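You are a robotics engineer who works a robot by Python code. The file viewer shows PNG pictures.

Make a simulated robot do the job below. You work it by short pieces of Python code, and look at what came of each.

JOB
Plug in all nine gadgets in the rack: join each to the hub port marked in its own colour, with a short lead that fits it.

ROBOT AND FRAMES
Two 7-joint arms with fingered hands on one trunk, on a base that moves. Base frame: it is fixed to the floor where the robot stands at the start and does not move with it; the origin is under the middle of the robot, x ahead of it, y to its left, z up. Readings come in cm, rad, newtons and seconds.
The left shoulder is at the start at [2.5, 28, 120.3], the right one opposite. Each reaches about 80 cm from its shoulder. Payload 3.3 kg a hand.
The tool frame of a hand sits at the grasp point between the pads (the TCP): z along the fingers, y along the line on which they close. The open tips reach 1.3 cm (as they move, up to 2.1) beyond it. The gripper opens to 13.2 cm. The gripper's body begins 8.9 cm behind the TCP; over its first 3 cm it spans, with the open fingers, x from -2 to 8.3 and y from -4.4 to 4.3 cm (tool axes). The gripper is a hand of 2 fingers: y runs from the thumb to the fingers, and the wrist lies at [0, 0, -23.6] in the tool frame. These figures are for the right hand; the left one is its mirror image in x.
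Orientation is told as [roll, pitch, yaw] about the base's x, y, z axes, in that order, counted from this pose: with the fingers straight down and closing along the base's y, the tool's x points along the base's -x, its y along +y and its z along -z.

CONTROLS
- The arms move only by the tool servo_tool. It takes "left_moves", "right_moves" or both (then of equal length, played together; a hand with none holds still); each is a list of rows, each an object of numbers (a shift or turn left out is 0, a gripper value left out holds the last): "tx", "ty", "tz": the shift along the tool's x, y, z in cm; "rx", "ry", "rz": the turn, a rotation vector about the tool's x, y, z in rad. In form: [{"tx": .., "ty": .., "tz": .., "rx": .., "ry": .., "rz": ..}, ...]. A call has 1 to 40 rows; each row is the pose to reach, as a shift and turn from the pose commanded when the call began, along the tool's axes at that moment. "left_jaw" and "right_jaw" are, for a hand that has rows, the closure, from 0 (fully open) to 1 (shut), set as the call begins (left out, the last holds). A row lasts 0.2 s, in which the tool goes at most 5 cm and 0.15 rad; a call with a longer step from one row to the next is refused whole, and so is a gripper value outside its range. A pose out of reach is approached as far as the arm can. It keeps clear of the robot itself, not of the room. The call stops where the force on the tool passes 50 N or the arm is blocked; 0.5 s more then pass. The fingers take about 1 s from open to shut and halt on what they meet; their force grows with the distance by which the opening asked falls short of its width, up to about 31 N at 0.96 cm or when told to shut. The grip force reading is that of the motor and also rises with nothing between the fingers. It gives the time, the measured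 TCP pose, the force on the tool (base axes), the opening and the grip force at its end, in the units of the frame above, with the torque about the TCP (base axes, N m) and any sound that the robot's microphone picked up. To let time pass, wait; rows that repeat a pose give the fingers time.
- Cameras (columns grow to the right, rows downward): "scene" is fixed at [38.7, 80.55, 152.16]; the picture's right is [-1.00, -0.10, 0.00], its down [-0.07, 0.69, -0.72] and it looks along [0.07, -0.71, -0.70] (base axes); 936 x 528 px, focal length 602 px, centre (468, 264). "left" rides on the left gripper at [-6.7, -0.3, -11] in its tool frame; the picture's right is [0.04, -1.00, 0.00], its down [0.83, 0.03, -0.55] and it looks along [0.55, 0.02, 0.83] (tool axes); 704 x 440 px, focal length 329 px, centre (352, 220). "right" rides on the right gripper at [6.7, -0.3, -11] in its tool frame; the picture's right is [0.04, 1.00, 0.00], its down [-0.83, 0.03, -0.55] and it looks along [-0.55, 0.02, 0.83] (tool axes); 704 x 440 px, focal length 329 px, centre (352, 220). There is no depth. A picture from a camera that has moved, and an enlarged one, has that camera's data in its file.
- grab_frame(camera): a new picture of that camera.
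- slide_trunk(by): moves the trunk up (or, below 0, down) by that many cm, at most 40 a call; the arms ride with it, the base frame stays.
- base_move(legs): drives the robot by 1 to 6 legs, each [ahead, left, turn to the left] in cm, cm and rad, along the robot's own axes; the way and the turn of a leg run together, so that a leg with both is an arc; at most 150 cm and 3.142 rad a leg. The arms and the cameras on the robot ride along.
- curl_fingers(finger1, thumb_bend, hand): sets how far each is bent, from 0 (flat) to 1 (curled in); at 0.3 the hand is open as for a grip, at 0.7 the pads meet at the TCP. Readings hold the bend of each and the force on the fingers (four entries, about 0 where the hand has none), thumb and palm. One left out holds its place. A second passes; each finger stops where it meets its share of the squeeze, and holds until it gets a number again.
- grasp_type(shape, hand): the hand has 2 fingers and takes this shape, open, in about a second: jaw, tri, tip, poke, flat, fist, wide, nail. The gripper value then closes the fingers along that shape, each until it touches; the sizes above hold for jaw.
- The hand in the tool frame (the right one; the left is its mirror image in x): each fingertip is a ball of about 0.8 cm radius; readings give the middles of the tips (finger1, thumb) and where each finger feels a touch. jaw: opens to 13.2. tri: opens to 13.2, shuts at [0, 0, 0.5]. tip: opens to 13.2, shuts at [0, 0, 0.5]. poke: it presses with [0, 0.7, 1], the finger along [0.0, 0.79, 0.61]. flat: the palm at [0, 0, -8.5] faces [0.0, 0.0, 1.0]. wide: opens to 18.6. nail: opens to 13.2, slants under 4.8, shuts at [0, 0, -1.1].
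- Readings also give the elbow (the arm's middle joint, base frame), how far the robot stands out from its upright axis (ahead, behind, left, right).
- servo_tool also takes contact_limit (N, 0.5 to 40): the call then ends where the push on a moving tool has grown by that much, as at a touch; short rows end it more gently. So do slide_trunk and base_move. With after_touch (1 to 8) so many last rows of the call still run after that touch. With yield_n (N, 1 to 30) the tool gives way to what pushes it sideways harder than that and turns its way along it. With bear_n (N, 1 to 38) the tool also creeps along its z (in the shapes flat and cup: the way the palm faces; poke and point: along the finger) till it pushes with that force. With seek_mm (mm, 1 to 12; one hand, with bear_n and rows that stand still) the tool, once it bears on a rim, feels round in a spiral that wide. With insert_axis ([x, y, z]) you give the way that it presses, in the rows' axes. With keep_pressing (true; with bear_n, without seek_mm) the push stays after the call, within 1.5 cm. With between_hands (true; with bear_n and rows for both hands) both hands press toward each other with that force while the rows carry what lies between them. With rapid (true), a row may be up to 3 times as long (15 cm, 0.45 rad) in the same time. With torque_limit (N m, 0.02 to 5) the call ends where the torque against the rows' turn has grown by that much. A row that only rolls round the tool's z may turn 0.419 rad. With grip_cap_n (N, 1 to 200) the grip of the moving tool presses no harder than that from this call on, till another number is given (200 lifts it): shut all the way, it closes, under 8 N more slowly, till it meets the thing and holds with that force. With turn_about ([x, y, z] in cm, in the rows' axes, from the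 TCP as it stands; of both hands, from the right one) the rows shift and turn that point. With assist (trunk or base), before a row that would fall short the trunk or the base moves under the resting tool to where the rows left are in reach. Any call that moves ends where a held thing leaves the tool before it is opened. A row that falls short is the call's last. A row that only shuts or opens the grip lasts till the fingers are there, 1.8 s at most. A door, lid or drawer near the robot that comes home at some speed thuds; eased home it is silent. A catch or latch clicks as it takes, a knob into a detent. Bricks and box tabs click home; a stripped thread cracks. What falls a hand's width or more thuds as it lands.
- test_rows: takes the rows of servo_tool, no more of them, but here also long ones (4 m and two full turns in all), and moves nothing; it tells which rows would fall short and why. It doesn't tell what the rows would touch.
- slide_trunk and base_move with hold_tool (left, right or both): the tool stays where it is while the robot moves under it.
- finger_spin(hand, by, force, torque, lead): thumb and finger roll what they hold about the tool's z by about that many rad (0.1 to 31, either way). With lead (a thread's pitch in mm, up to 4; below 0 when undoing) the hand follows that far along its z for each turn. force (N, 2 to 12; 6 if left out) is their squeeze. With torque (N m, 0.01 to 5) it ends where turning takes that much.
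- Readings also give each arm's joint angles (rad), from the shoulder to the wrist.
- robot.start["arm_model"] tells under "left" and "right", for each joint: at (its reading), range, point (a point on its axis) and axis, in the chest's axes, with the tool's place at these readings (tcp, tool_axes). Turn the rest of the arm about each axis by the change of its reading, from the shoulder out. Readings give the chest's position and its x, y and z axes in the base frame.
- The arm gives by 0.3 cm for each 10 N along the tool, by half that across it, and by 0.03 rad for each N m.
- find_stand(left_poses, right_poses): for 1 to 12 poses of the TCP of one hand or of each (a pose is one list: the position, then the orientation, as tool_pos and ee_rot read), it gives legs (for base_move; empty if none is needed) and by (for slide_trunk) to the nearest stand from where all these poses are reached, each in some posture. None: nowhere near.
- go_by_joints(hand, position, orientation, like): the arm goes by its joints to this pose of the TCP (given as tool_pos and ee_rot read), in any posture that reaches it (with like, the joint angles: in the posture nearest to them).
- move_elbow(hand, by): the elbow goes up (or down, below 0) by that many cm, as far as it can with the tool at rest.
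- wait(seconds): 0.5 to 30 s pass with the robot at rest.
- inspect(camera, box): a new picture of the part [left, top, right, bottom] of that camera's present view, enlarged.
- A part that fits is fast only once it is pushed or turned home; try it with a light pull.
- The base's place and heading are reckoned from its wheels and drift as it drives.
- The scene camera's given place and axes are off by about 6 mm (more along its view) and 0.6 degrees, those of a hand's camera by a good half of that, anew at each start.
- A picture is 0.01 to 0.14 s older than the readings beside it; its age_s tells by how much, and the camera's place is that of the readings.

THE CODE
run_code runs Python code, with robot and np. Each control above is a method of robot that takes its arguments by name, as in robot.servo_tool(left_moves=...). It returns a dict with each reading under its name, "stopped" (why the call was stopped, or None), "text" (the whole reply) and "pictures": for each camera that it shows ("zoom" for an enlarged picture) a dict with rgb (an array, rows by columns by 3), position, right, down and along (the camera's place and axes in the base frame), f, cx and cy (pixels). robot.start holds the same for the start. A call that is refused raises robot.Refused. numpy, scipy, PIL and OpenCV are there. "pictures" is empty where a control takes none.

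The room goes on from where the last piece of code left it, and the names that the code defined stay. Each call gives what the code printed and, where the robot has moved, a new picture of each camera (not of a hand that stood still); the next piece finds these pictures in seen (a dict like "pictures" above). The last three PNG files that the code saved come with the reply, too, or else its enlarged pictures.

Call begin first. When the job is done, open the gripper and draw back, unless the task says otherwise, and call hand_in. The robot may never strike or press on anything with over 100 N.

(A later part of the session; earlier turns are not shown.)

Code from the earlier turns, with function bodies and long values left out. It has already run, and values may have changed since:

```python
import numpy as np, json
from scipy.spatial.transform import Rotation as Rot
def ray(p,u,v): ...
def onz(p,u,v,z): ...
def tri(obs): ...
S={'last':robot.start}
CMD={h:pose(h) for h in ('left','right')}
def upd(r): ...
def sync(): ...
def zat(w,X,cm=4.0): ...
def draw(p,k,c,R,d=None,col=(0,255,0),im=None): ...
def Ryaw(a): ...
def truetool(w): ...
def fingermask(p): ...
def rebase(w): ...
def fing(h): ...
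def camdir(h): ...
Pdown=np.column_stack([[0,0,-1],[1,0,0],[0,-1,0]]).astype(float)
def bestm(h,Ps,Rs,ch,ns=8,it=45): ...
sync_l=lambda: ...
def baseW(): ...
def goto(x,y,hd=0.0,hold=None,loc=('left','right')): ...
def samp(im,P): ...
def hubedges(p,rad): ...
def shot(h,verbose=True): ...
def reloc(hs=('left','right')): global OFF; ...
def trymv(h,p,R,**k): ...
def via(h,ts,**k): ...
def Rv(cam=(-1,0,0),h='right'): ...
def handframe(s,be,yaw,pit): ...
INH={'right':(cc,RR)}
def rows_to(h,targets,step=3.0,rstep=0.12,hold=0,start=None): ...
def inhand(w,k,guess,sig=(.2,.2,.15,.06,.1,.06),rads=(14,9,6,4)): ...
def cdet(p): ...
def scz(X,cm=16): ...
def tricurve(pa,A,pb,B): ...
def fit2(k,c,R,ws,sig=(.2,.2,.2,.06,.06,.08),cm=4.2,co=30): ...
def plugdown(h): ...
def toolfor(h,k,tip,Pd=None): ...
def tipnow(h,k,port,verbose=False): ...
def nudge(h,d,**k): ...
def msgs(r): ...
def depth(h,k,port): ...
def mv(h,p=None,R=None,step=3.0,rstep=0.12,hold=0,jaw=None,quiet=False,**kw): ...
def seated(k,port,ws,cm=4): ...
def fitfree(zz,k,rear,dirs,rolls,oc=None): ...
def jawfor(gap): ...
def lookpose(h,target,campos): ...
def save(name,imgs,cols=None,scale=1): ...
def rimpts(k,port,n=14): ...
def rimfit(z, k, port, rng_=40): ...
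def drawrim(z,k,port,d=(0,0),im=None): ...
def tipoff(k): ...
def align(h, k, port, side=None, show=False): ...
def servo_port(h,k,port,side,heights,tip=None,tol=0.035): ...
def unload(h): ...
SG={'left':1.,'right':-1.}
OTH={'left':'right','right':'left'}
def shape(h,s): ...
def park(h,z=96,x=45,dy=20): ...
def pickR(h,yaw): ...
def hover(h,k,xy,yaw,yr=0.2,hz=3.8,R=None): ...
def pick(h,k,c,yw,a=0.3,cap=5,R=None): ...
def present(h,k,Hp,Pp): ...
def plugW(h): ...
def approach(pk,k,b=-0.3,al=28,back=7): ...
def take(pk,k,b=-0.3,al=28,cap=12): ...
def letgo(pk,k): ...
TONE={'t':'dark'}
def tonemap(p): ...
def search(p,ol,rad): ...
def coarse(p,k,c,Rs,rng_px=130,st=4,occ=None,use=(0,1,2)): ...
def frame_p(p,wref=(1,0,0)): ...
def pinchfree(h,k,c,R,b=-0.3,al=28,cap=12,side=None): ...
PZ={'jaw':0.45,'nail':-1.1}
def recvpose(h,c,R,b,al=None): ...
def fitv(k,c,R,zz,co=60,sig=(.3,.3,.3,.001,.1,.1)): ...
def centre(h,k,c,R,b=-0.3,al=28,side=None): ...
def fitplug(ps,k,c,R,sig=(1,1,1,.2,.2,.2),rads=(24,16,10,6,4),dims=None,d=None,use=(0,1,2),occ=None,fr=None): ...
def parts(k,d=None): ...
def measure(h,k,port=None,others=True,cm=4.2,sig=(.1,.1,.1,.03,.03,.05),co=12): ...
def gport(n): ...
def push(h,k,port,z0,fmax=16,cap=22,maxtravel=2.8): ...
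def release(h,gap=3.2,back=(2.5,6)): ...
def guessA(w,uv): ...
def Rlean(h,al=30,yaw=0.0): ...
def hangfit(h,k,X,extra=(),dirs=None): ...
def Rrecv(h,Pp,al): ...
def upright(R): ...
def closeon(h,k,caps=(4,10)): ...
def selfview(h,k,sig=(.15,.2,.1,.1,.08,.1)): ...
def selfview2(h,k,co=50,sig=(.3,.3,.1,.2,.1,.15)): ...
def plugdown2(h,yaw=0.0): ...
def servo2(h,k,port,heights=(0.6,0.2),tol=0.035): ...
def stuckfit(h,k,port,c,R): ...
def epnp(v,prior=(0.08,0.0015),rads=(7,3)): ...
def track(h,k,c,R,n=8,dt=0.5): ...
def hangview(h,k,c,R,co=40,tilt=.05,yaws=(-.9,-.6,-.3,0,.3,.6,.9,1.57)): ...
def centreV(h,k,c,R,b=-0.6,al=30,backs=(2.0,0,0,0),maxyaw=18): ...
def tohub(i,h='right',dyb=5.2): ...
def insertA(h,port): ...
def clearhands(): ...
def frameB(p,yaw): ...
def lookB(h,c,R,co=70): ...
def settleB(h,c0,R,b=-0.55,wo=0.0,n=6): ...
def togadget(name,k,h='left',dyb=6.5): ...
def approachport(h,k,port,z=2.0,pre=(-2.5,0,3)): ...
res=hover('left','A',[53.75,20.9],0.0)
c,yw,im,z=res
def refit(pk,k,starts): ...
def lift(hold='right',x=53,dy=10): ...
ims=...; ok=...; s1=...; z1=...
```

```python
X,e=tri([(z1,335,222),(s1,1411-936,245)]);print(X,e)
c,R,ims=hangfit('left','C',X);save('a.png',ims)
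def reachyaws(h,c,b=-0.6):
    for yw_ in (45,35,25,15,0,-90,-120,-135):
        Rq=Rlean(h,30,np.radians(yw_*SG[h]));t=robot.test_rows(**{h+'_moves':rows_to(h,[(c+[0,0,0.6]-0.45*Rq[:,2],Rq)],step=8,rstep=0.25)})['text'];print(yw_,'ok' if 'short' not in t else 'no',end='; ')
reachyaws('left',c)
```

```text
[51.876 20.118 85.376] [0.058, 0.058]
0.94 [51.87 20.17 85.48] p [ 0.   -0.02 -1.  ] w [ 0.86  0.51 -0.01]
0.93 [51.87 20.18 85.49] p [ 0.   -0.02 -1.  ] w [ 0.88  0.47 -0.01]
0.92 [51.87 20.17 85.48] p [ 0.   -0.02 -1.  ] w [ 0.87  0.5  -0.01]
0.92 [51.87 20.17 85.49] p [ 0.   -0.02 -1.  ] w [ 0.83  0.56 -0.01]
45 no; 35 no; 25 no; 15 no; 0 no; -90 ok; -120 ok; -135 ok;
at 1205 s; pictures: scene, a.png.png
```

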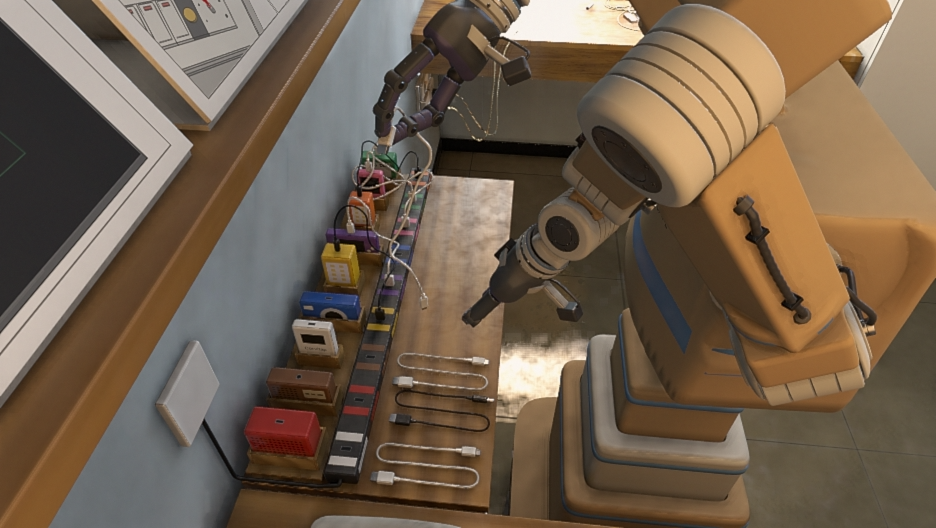

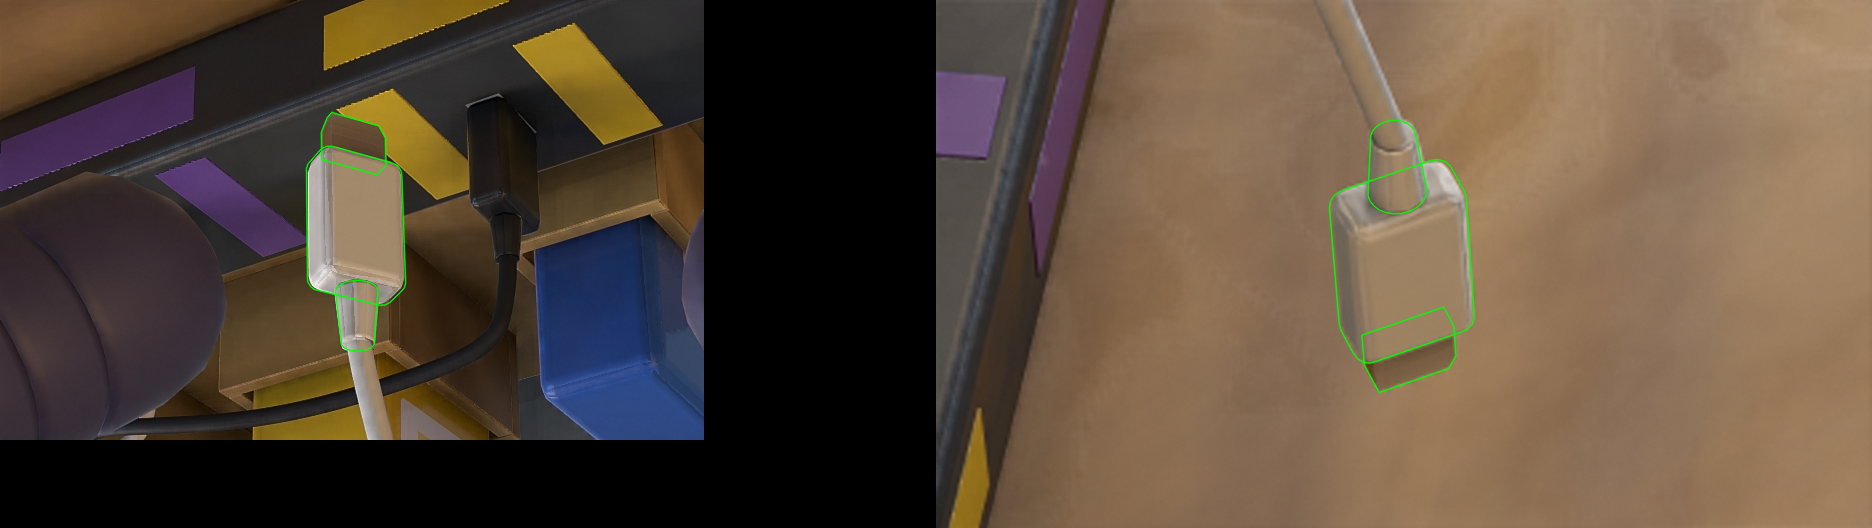

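```python
print(S['last']['left_joint angles'],S['last']['left_elbow'],S['last']['chest position'],S['last']['trunk travel left (down, up)'])
for yw_ in (0,20,31):
    Rq=Rlean('left',30,np.radians(yw_));print(yw_,robot.test_rows(left_moves=rows_to('left',[(c+[0,0,0.6]-0.45*Rq[:,2],Rq)],step=8,rstep=0.25))['text'][:420].replace('\n',' '))
pr,Rr=CMD['right']
for d in [(1,3,0),(2,5,0),(2,8,0),(4,4,0)]:
    print(d,robot.test_rows(right_moves=rows_to('right',[(pr+d,Rr)],step=8,rstep=0.25))['text'][:150].replace('\n',' '));reachyaws('left',c+d);print()
```

```text
[2.642, 0.166, -2.175, 2.515, -0.658, -0.168, 1.703] [29.4, 46.26, 134.67] [11.32, 15.66, 110.89] [-39.0, 37.1]
0 left hand would fall short: row 2 (row 2: the arm would meet the robot's body; short by 0.7 cm and 0.017 rad; another posture of the arm reaches the last pose; with assist the robot looks for a place from which the rows are in reach) left fingertips at the last pose, as now bent (base frame): [[51.7, 17.6, 85.9], [51.6, 22.3, 86.0]]
20 left hand would fall short: row 3, 4 (row 3: the arm would meet the robot's body; short by 0.8 cm and 0.052 rad; the last pose is in reach with the trunk moved by 10.0 cm; with assist the robot looks for a place from which the rows are in reach) left fingertips at the last pose, as now bent (base frame): [[52.5, 17.8, 85.9], [50.8, 22.2, 86.0]]
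31 left hand would fall short: row 4, 5 (row 4: the arm would meet the robot's body; short by 2.4 cm and 0.192 rad; the last pose is in reach with the trunk moved by 10.0 cm; with assist the robot looks for a place from which the rows are in reach) left fingertips at the last pose, as now bent (base frame): [[52.9, 18.0, 85.9], [50.4, 22.0, 86.0]]
(1, 3, 0) every row is in reach right fingertips at the last pose, as now bent (base frame): [[54.4, 29.4, 119.3], [53.7, 28.3, 117.9]]
45 no; 35 no; 25 no; 15 ok; 0 ok; -90 ok; -120 ok; -135 ok; 
(2, 5, 0) every row is in reach right fingertips at the last pose, as now bent (base frame): [[55.3, 31.4, 119.3], [54.6, 30.3, 117.9]]
45 no; 35 no; 25 ok; 15 ok; 0 ok; -90 ok; -120 ok; -135 ok; 
(2, 8, 0) right hand would fall short: row 2 (row 2: the arm would meet the robot's body; short by 1.0 cm and 0.0 rad; no clear posture reaches the last pose fr
45 no; 35 ok; 25 ok; 15 ok; 0 ok; -90 ok; -120 ok; -135 ok; 
(4, 4, 0) every row is in reach right fingertips at the last pose, as now bent (base frame): [[57.3, 30.4, 119.3], [56.6, 29.3, 117.9]]
45 no; 35 no; 25 no; 15 ok; 0 ok; -90 ok; -120 ok; -135 ok;
at 1205 s; pictures: scene
```

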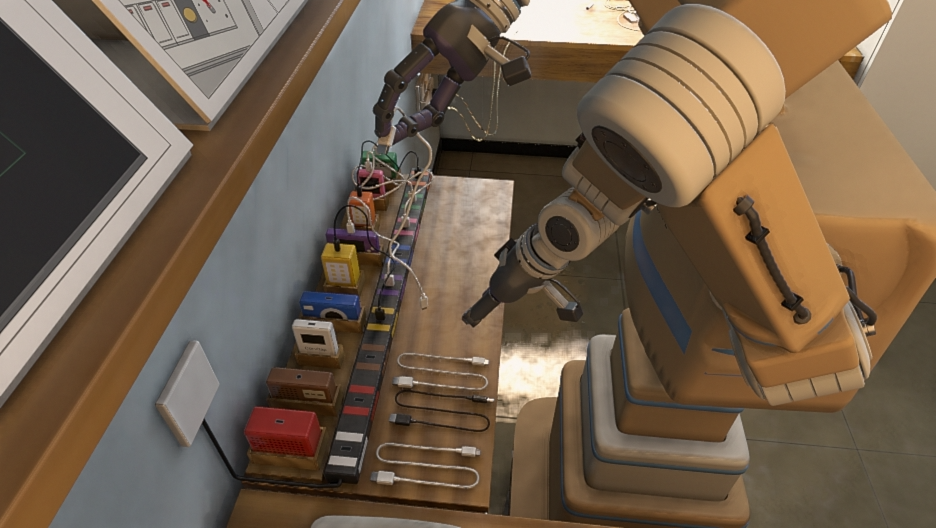

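```python
r=upd(robot.move_elbow(hand='left',by=-7));print(r['left_elbow'],r['stopped']);sync()
d=np.array([2,5,0.]);Rq=Rlean('left',30,0.1);side=Rq[:,0]*camdir('left')
print(via('left',[(c+d-6*Rq[:,2]+2.5*side,Rq)],step=1.5,hold=1))
pr,Rr=CMD['right'];print(via('right',[(pr+d,Rr)],step=0.5,hold=2));upd(robot.wait(seconds=5))
def hangfit2(h,k,X):
    w=shot(h);rebase(w);zz=[zat(w,X,4.5),scz(X,5)];oc=[fingermask(z) for z in zz];out=[]
    for yaw in np.arange(0,np.pi,np.pi/8):
        R=Ryaw(yaw)@Pdown;A=np.eye(3)*0.02;b=A@X
        for z,o in zip(zz,oc):
            uv,_,s_=coarse(z,k,X,[R],60,3,occ=o);o_,d=ray(z,*uv);M=np.eye(3)-np.outer(d,d);A=A+M;b=b+M@o_
        cc,RR,_,q=fitplug(zz,k,np.linalg.solve(A,b),R,sig=(.3,.3,.3,.25,.05,.05),rads=(14,9,6,4),occ=oc);out.append((q,cc,RR))
    q,cc,RR=max(out,key=lambda x:x[0]);print(round(q,2),cc.round(2),'p',RR[:,0].round(2),'yaw',np.degrees(np.arctan2(RR[1,1],RR[0,1])).round(1))
    return cc,RR,[draw(z,k,cc,RR) for z in zz]
c,R,ims=hangfit2('left','C',c+d);save('a.png',ims);reachyaws('left',c)
```

```text
[29.77, 46.86, 134.39] None
l [48.83 24.65 89.43] [-0.003  0.527 -3.042] F [-0.5, 0.1, 0.5] M [0.0, -0.02, 0.0] gap 3.07 gf 0.1 q [ 2.46 -0.18 -2.13  2.13 -0.93 -0.01  2.29]
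True
r [ 55.05  30.83 118.99] [ 0.891 -0.144 -0.747] F [0.6, -0.4, -0.3] M [-0.03, -0.02, 0.01] gap 0.34 gf 11.7 q [ 2.5  -0.2  -1.58  1.18 -1.05  0.19  2.35]
True
pnp[l] n 200 dx [-0.    0.01  0.05] mrad [-0.1  0.6  0.8] rms 0.24
rebase [ 0.039 -0.079  0.144] [ 0.001 -0.003  0.   ]
0.92 [53.81 25.3  85.35] p [ 0.   -0.02 -1.  ] yaw 32.9
45 no; 35 ok; 25 ok; 15 ok; 0 ok; -90 ok; -120 ok; -135 ok;
at 1215 s; pictures: scene, right, left, a.png.png
```

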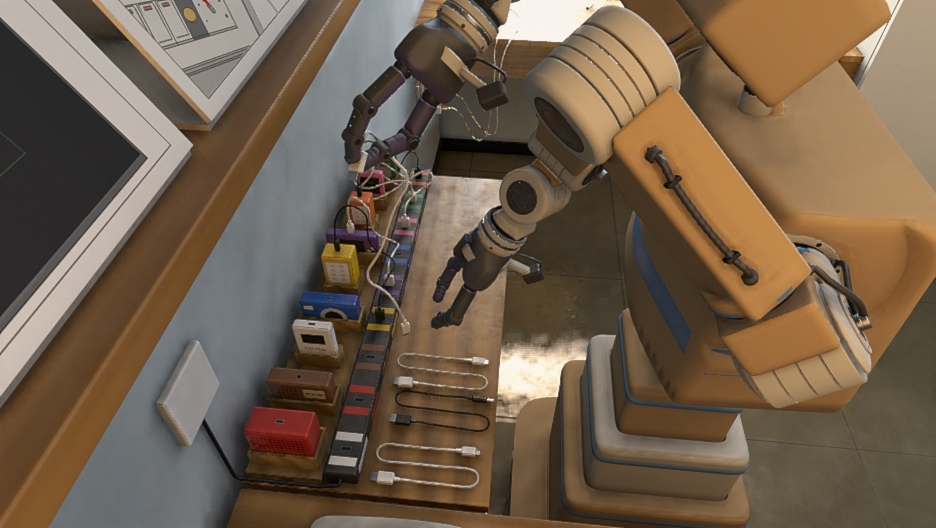

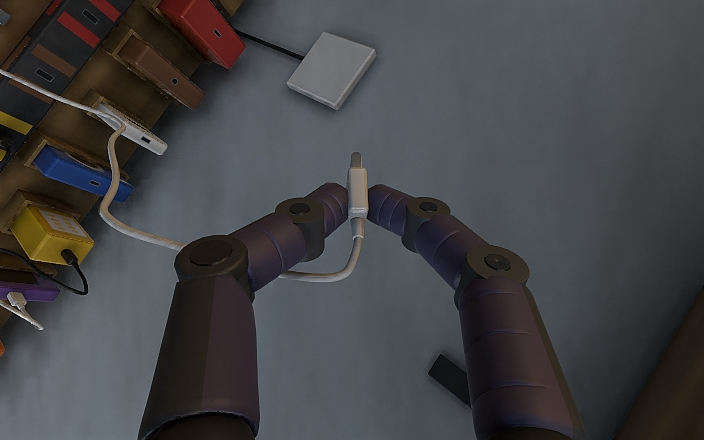

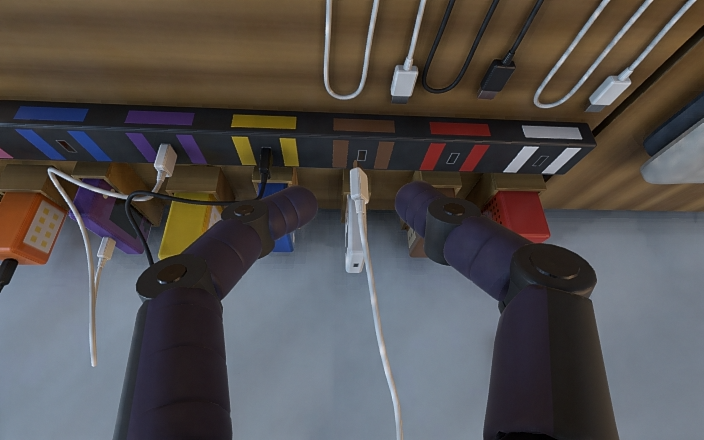

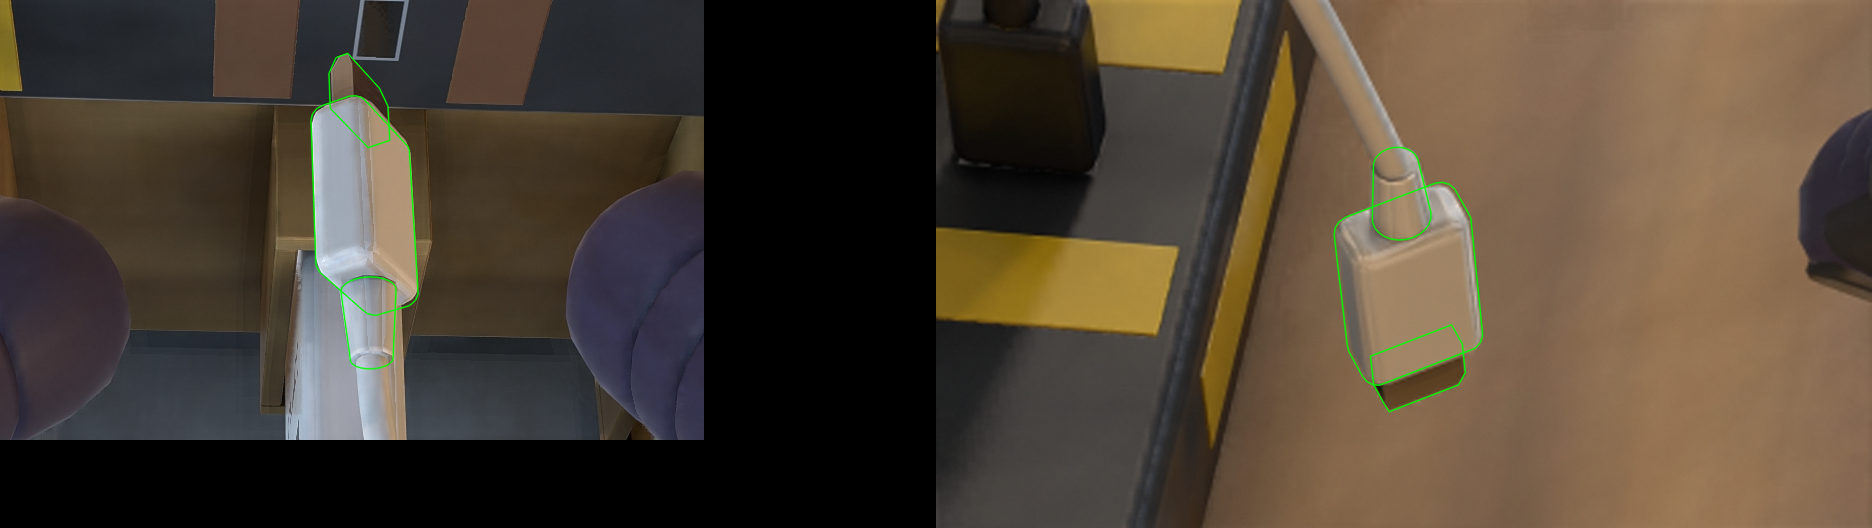

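```python
def pinchC(h,c,R,maxyaw=30,b=-0.6):
    z0=c[2]
    c,R,im=centreV(h,'C',c,R,b=b,backs=(3.0,),maxyaw=maxyaw)
    mv(h,jaw=jawfor(1.7),hold=4,quiet=True);c[2]=z0
    c,R,im=centreV(h,'C',c,R,b=b,backs=(1.5,0,0,0,0),maxyaw=maxyaw);ims=[im]
    mv(h,jaw=1.0,hold=9,grip_cap_n=2,quiet=True);fing(h);ims.append(selfview2(h,'C'))
    return c,R,ims
c,R,ims=pinchC('left',c,R);save('a.png',ims)
```

```text
moved [-0.01  0.    0.01] z 85.36 yaw 34.2 tilt [-0.002 -0.005] q 1.01
  err [2.17 2.28 0.22]
moved [-0.01 -0.    0.  ] z 85.36 yaw 34.4 tilt [-0.002 -0.004] q 1.02
  err [1.11 1.07 0.07]
moved [-0.01 -0.03 -0.01] z 85.37 yaw 34.9 tilt [-0.001  0.   ] q 0.95
  err [0.01 0.04 0.  ]
  tips [[0.02, 0.87, 0.65], [-0.05, -0.58, 0.5]] ff [2.5, 0.1, 0.0, 0.0, 2.5, 0.0] touch [[-0.03, 0.54, 0.48], [-0.01, -0.18, 0.52]] bend [0.7, 0.7]
pinch in plug [-0.72  0.18 -0.11] closing [-0.052 -0.173  0.983] alpha 34.7 q 0.98
  touch in plug [array([-0.7 ,  0.08,  0.42]), array([-0.65,  0.24, -0.28])] tips [array([-0.61,  0.16,  0.77]), array([-0.62,  0.27, -0.68])]
at 1224 s; pictures: scene, left, a.png.png
```

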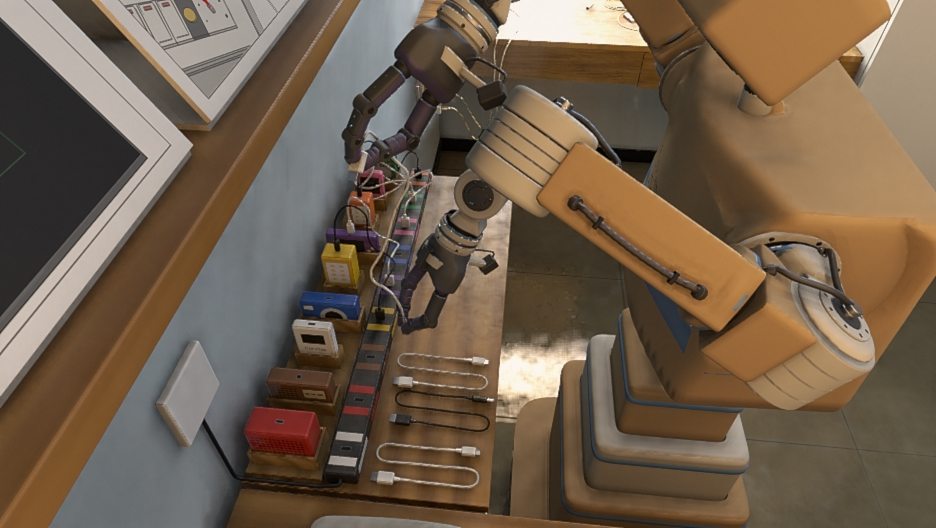

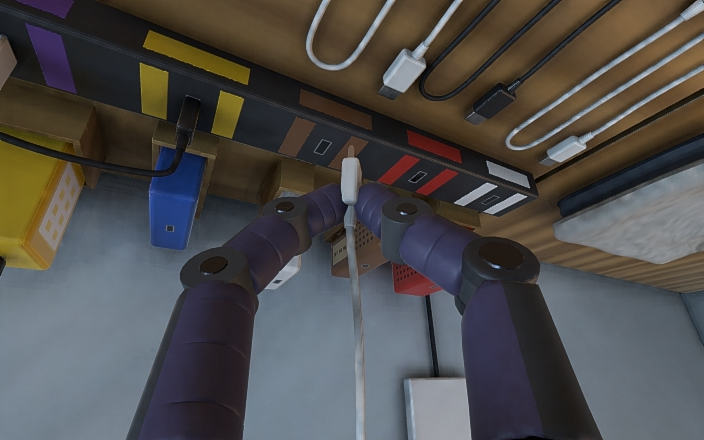

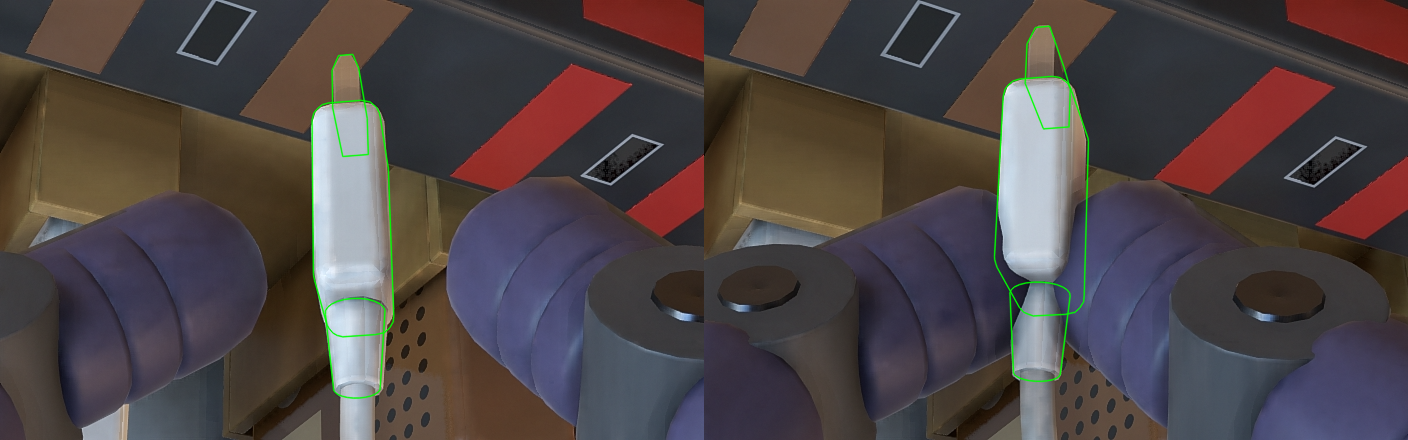

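```python
def centreV(h,k,c,R,b=-0.6,al=30,backs=(2.0,0,0,0),maxyaw=18,near=0.0):
    def clampR(R):
        R=upright(R);Rq=Rrecv(h,R,al);yw=np.degrees(np.arctan2(Rq[1,2],Rq[0,2]))*SG[h]
        return R if yw<=maxyaw else Ryaw(-SG[h]*np.radians(yw-maxyaw))@R
    for back in backs:
        pr_,Rr=recvpose(h,c,clampR(R),b,al);f=Rr[:,2]*[1,1,0];f/=np.linalg.norm(f);tg=pr_-back*Rr[:,2]+0.3*back*Rr[:,0]*camdir(h)-near*f
        mv(h,tg,Rr,step=0.6,rstep=0.08,hold=2,quiet=True)
        c,R,im=hangview(h,k,c,R,yaws=(-.6,-.3,0,.3,.6));pt,Rt=CMD[h];e=R.T@(c+b*R[:,0]-near*f-pt-PZ[S['last'][h+'_shape']]*Rt[:,2]);print('  err',e.round(2))
        if back==0 and np.abs(e).max()<0.09:break
    pt,Rt=CMD[h];INH[h]=(Rt.T@(c-pt),Rt.T@R);return c,R,im
mv('left',jaw=jawfor(1.7),hold=4,grip_cap_n=200,quiet=True);upd(robot.wait(seconds=5))
c,R,im=hangview('left','C',c,R);save('a.png',[im])
```

```text
moved [ 0.01  0.2  -0.28] z 85.36 yaw 112.5 tilt [-0.028  0.02 ] q 0.87
at 1231 s; pictures: scene, left, a.png.png
```

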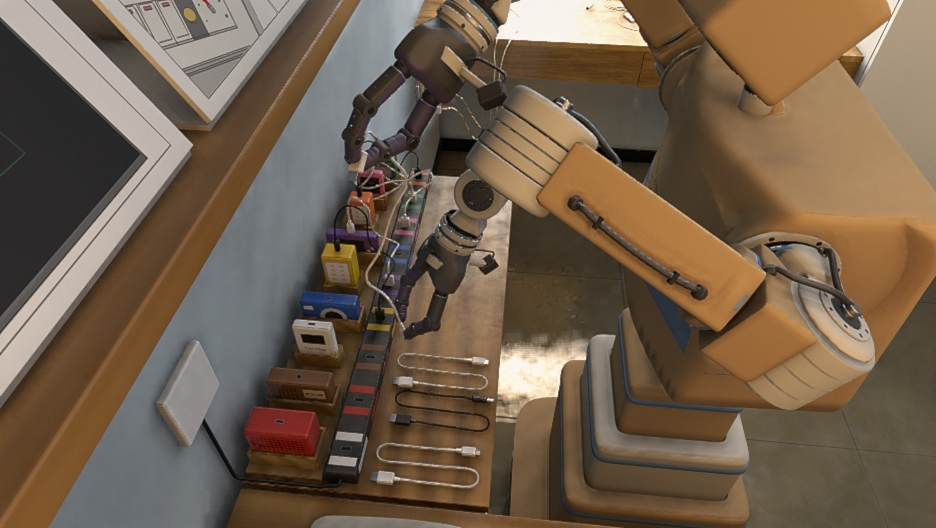

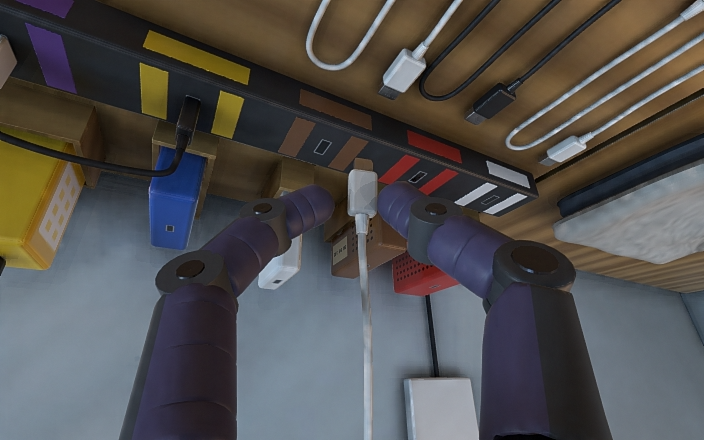

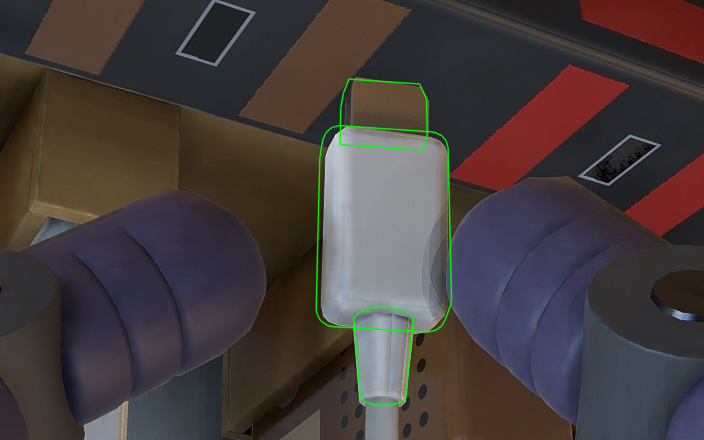

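```python
p,Rq=CMD['left'];side=Rq[:,0]*camdir('left')
mv('left',p-3.5*Rq[:,2]+3*side,step=0.6,quiet=True)
Rq=Rlean('left',30,-0.5);side=Rq[:,0]*camdir('left')
print(via('left',[(c-6.5*Rq[:,2]+3.2*side,Rq)],step=1.2,hold=1,jaw=jawfor(2.6)));upd(robot.wait(seconds=4))
c,R,ims=hangfit2('left','C',c);save('a.png',ims)
```

```text
>> ["left hand out of reach, approached as far as the arm can: row 6 (row 6: the arm would meet the robot's body; short by 0.5 cm and 0.0 rad)"]
l [48.42 28.43 89.39] [0.003 0.527 2.64 ] F [-0.1, -1.1, -0.4] M [0.0, 0.0, 0.02] gap 2.53 gf 0.1 q [ 2.19  0.43 -1.97  2.35 -1.   -0.26  1.38]
True
pnp[l] n 172 dx [-0.03 -0.11 -0.01] mrad [ 3.9 -1.7  0. ] rms 0.21
rebase [ 0.054 -0.007 -0.046] [-0.005 -0.    -0.003]
0.95 [54.05 25.8  85.2 ] p [-0.12 -0.02 -0.99] yaw 102.0
at 1240 s; pictures: scene, left, a.png.png
```

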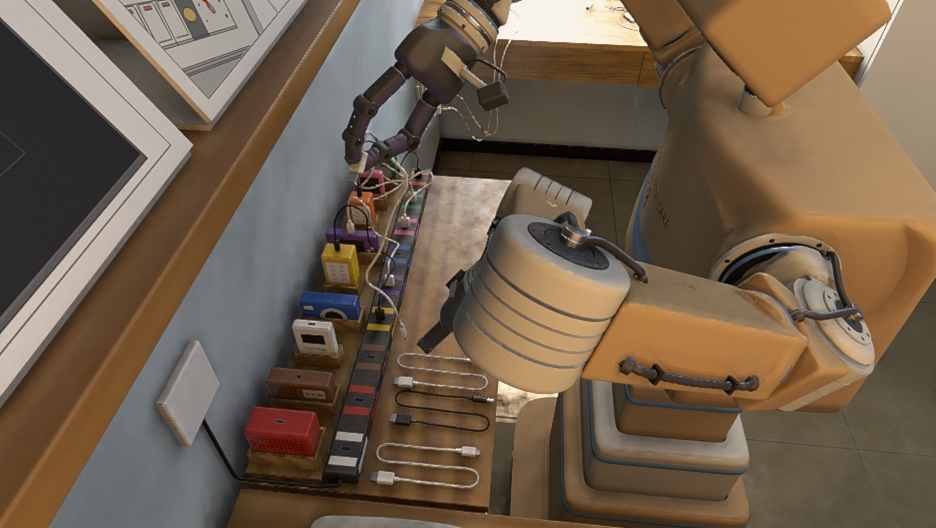

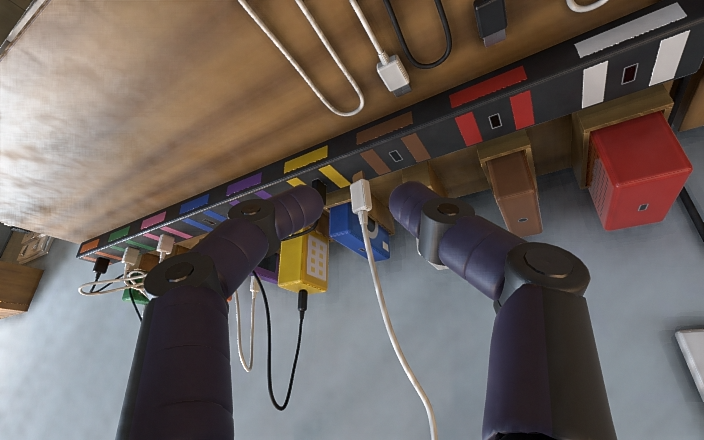

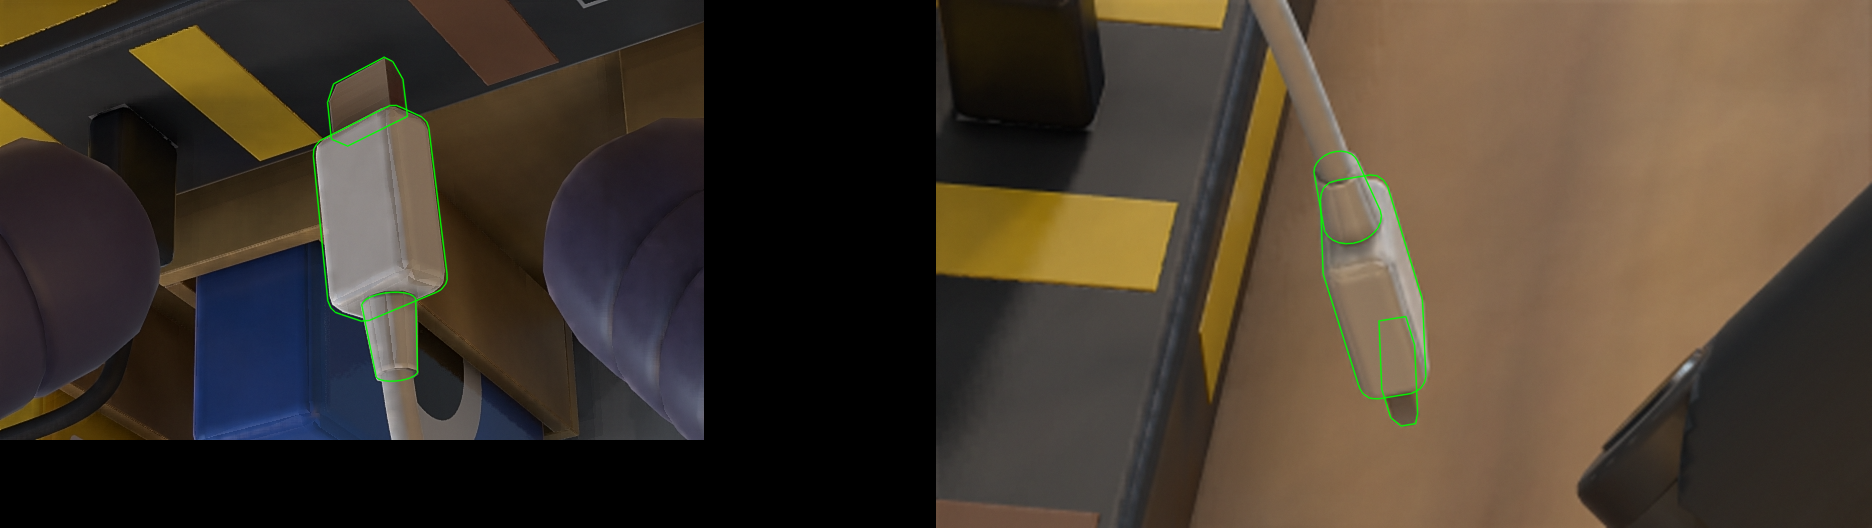

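```python
def hangview(h,k,c,R,co=40,tilt=.05,yaws=(-.9,-.6,-.3,0,.3,.6,.9,1.57)):
    w=shot(h,False);CMD[h]=truetool(w);z=zat(w,c,4.2);oc=fingermask(z);out=[]
    for dy in (yaws if k!='B' else (0,)):
        R0=R@Rot.from_rotvec([dy,0,0]).as_matrix();uv,_,s_=coarse(z,k,c,[R0],co,2,occ=oc);c0=onz(z,*uv,c[2])
        c2,R2,_,q=fitplug([z],k,c0,R0,sig=(.02,.3,.3,.001 if k=='B' else .2,tilt,.02),rads=(12,8,5,4),occ=[oc]);out.append((q+0.02*(dy==0),c2,R2))
    q,c2,R2=max(out,key=lambda x:x[0])
    print('moved',(R.T@(c2-c)).round(2),'z',c2[2].round(2),'yaw',np.degrees(np.arctan2(R2[1,1],R2[0,1])).round(1),'tilt',R2[:2,0].round(3),'q',round(q,2),'n',w['n']);return c2,R2,draw(z,k,c2,R2)
def centreV(h,k,c,R,b=-0.6,al=30,backs=(2.0,0,0,0),maxyaw=18,near=0.0):
    def clampR(R):
        Rq=Rrecv(h,R,al);yw=np.degrees(np.arctan2(Rq[1,2],Rq[0,2]))*SG[h]
        return R if yw<=maxyaw else Ryaw(-SG[h]*np.radians(yw-maxyaw))@R
    for back in backs:
        pr_,Rr=recvpose(h,c,clampR(R),b,al);f=Rr[:,2]*[1,1,0];f/=np.linalg.norm(f);tg=pr_-back*Rr[:,2]+0.3*back*Rr[:,0]*camdir(h)-near*f
        mv(h,tg,Rr,step=0.6,rstep=0.08,hold=2,quiet=True)
        c,R,im=hangview(h,k,c,R,yaws=(-.6,-.3,0,.3,.6));pt,Rt=CMD[h];e=R.T@(c+b*R[:,0]-near*f-pt-PZ[S['last'][h+'_shape']]*Rt[:,2]);print('  err',e.round(2))
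        if back==0 and np.abs(e).max()<0.09:break
    pt,Rt=CMD[h];INH[h]=(Rt.T@(c-pt),Rt.T@R);return c,R,im
def pinchC(h,c,R,maxyaw=30,b=-0.55,near=0.17):
    c,R,im=centreV(h,'C',c,R,b=b,backs=(4.0,),maxyaw=maxyaw)
    mv(h,jaw=jawfor(1.6),hold=4,quiet=True)
    c,R,im=centreV(h,'C',c,R,b=b,backs=(1.8,0,0,0,0),maxyaw=maxyaw,near=near);ims=[im]
    mv(h,jaw=1.0,hold=9,grip_cap_n=2,quiet=True);fing(h);ims.append(selfview2(h,'C'))
    return c,R,ims
pq,Rq=recvpose('left',c,R,-0.55,30);side=Rq[:,0]*camdir('left')
if via('left',[(pq-6*Rq[:,2]+3*side,Rq)],step=1.0,rstep=0.08):
    c,R,ims=pinchC('left',c,R);save('a.png',ims)
```

```text
l [53.36 31.59 89.8 ] [0.139 0.516 1.848] F [-1.0, 0.0, 0.0] M [0.01, -0.01, 0.01] gap 2.53 gf 0.0 q [ 2.07  0.65 -2.06  1.71 -0.78  0.55 -0.08]
moved [-0.    0.    0.05] z 85.2 yaw 101.5 tilt [-0.135 -0.024] q 0.93 n 40
  err [ 2.88 -3.09  0.17]
moved [ 0.02 -0.05 -0.06] z 85.19 yaw 96.9 tilt [-0.139 -0.023] q 0.89 n 72
  err [ 1.3  -1.37  0.14]
moved [-0.   -0.    0.03] z 85.19 yaw 104.8 tilt [-0.115 -0.02 ] q 1.0 n 57
  err [ 0.03 -0.03 -0.  ]
  tips [[-0.01, 0.81, 0.57], [0.0, -1.02, 0.49]] ff [2.7, 0.1, 0.0, 0.2, 2.7, 0.1] touch [[0.03, 0.45, 0.55], [0.05, -0.3, 0.57]] bend [0.69, 0.69]
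pinch in plug [-0.84  0.08 -0.03] closing [-0.049  0.131 -0.99 ] alpha 29.9 q 0.88
  touch in plug [array([-0.79,  0.07, -0.49]), array([-0.74, -0.06,  0.25])] tips [array([-0.77,  0.14, -0.85]), array([-0.75, -0.07,  0.97])]
at 1251 s; pictures: scene, left, a.png.png
```

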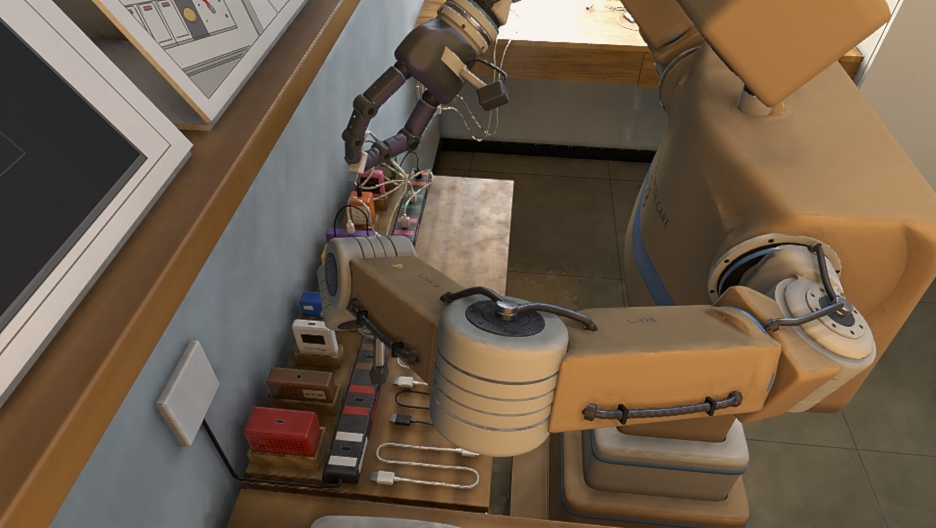

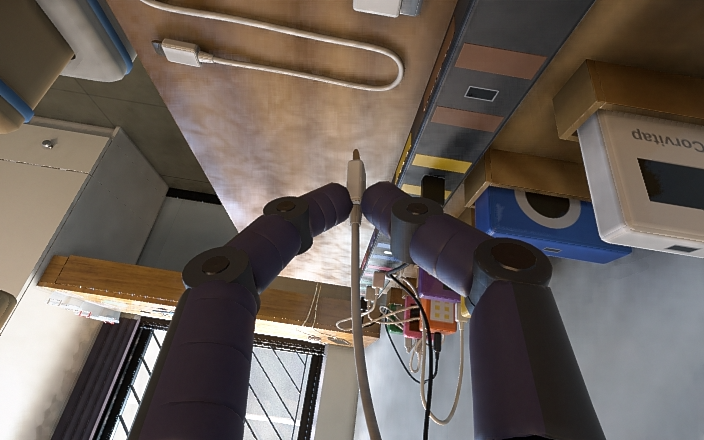

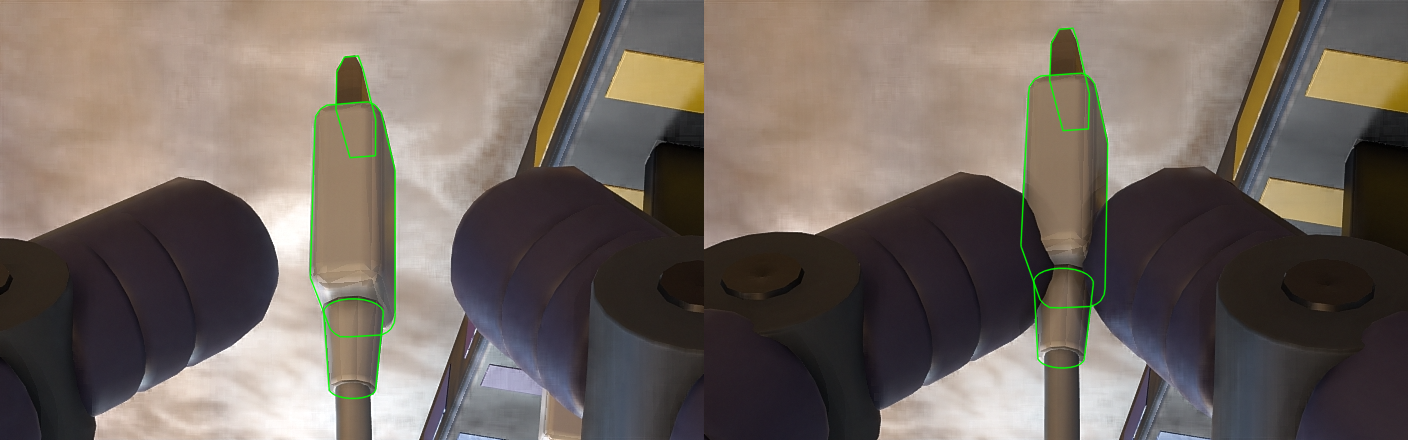

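```python
ims=[]
for cp in (5,10):
    mv('left',jaw=1.0,hold=4,grip_cap_n=cp,quiet=True);fing('left');ims.append(selfview2('left','C'))
save('a.png',ims)
```

```text
tips [[-0.01, 0.81, 0.57], [-0.03, -0.89, 0.49]] ff [5.5, 0.1, 0.0, 0.0, 5.5, 0.1] touch [[-0.03, 0.39, 0.43], [-0.03, -0.33, 0.45]] bend [0.7, 0.7]
pinch in plug [-0.84  0.11  0.  ] closing [-0.044  0.116 -0.992] alpha 30.2 q 0.84
  touch in plug [array([-0.86,  0.19, -0.38]), array([-0.81,  0.1 ,  0.33])] tips [array([-0.77,  0.16, -0.81]), array([-0.75,  0.01,  0.88])]
  tips [[-0.01, 0.81, 0.57], [-0.03, -0.89, 0.49]] ff [10.0, 0.0, 0.1, 0.1, 10.0, 0.0] touch [[0.0, 0.42, 0.48], [0.09, -0.31, 0.48]] bend [0.7, 0.7]
pinch in plug [-0.83  0.12  0.01] closing [-0.043  0.11  -0.993] alpha 30.4 q 0.85
  touch in plug [array([-0.83,  0.15, -0.41]), array([-0.84, -0.01,  0.31])] tips [array([-0.76,  0.16, -0.8 ]), array([-0.74,  0.03,  0.9 ])]
at 1253 s; pictures: scene, a.png.png
```

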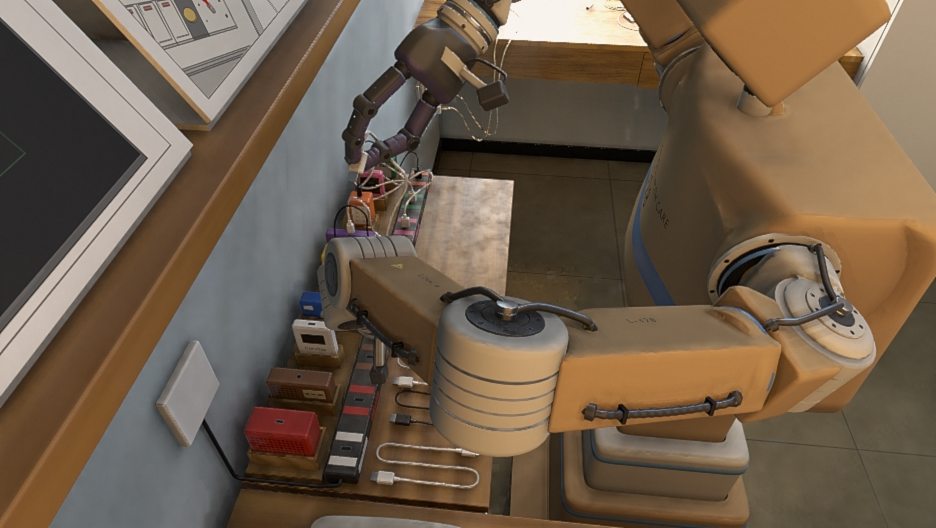

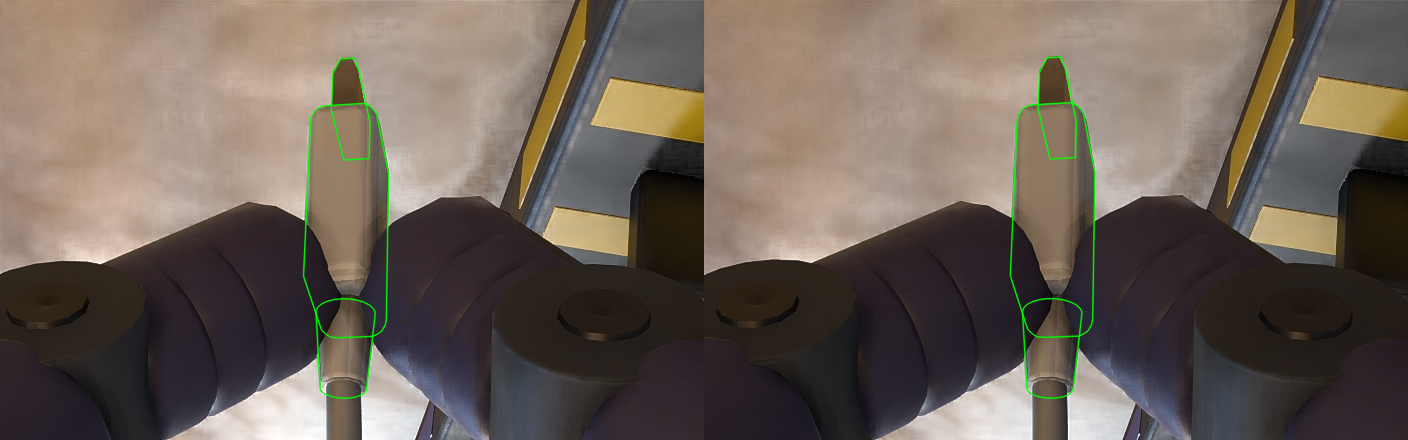

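```python
port,ims=togadget('blue','C');save('a.png',ims)
```

```text
tips [[0.0, 0.83, 0.48], [-0.05, -1.1, 0.39]] ff [10.8, 0.0, 0.0, 0.1, 10.8, 0.0] touch [[-0.01, 0.25, 0.53], [0.03, -0.49, 0.32]] bend [0.7, 0.68]
  tips [[-0.01, 0.81, 0.57], [-0.03, -0.89, 0.49]] ff [10.0, 0.0, 0.1, 0.0, 10.0, 0.0] touch [[0.04, 0.38, 0.5], [0.02, -0.21, 0.5]] bend [0.7, 0.7]
base [10.022 11.956  0.001]
reloc n 197 d [ 0.036 -0.034 -0.001] rms 0.19 base [10.059 11.943  0.   ]
  tips [[0.0, 0.83, 0.48], [-0.05, -1.1, 0.39]] ff [10.8, 0.0, 0.0, 0.1, 10.9, 0.1] touch [[-0.05, 0.33, 0.47], [0.08, -0.53, 0.55]] bend [0.7, 0.68]
l [59.69 18.53 90.78] [0.048 0.53  3.053] F [-0.2, 0.0, 0.3] M [-0.01, -0.01, -0.01] gap 0.0 gf 9.9 q [ 2.09  0.1  -1.9   1.71 -1.14 -0.11  1.51]
  tips [[-0.01, 0.81, 0.57], [0.05, -0.84, 0.54]] ff [10.8, 0.0, 0.0, 0.0, 10.7, 0.0] touch [[0.01, 0.47, 0.53], [0.07, -0.33, 0.49]] bend [0.7, 0.7]
True
pnp[l] n 107 dx [ 0.08  0.03 -0.08] mrad [-0.2 -0.7  0.1] rms 0.16
pnp[r] n 91 dx [-0.07 -0.05  0.02] mrad [ 1.5 -0.2 -0.4] rms 0.22
fit2 d [ 0.026  0.008 -0.013] rot [-0.014 -0.03   0.029] q 0.61
pinch in plug [-0.85  0.13  0.05] closing [-0.07   0.125 -0.99 ] alpha 32.3
tip-port [-7.562  0.098  5.207] axis [-0.029  0.031 -0.999] w [-1.    -0.01   0.028]
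at 1274 s; pictures: scene, right, left, a.png.png
```

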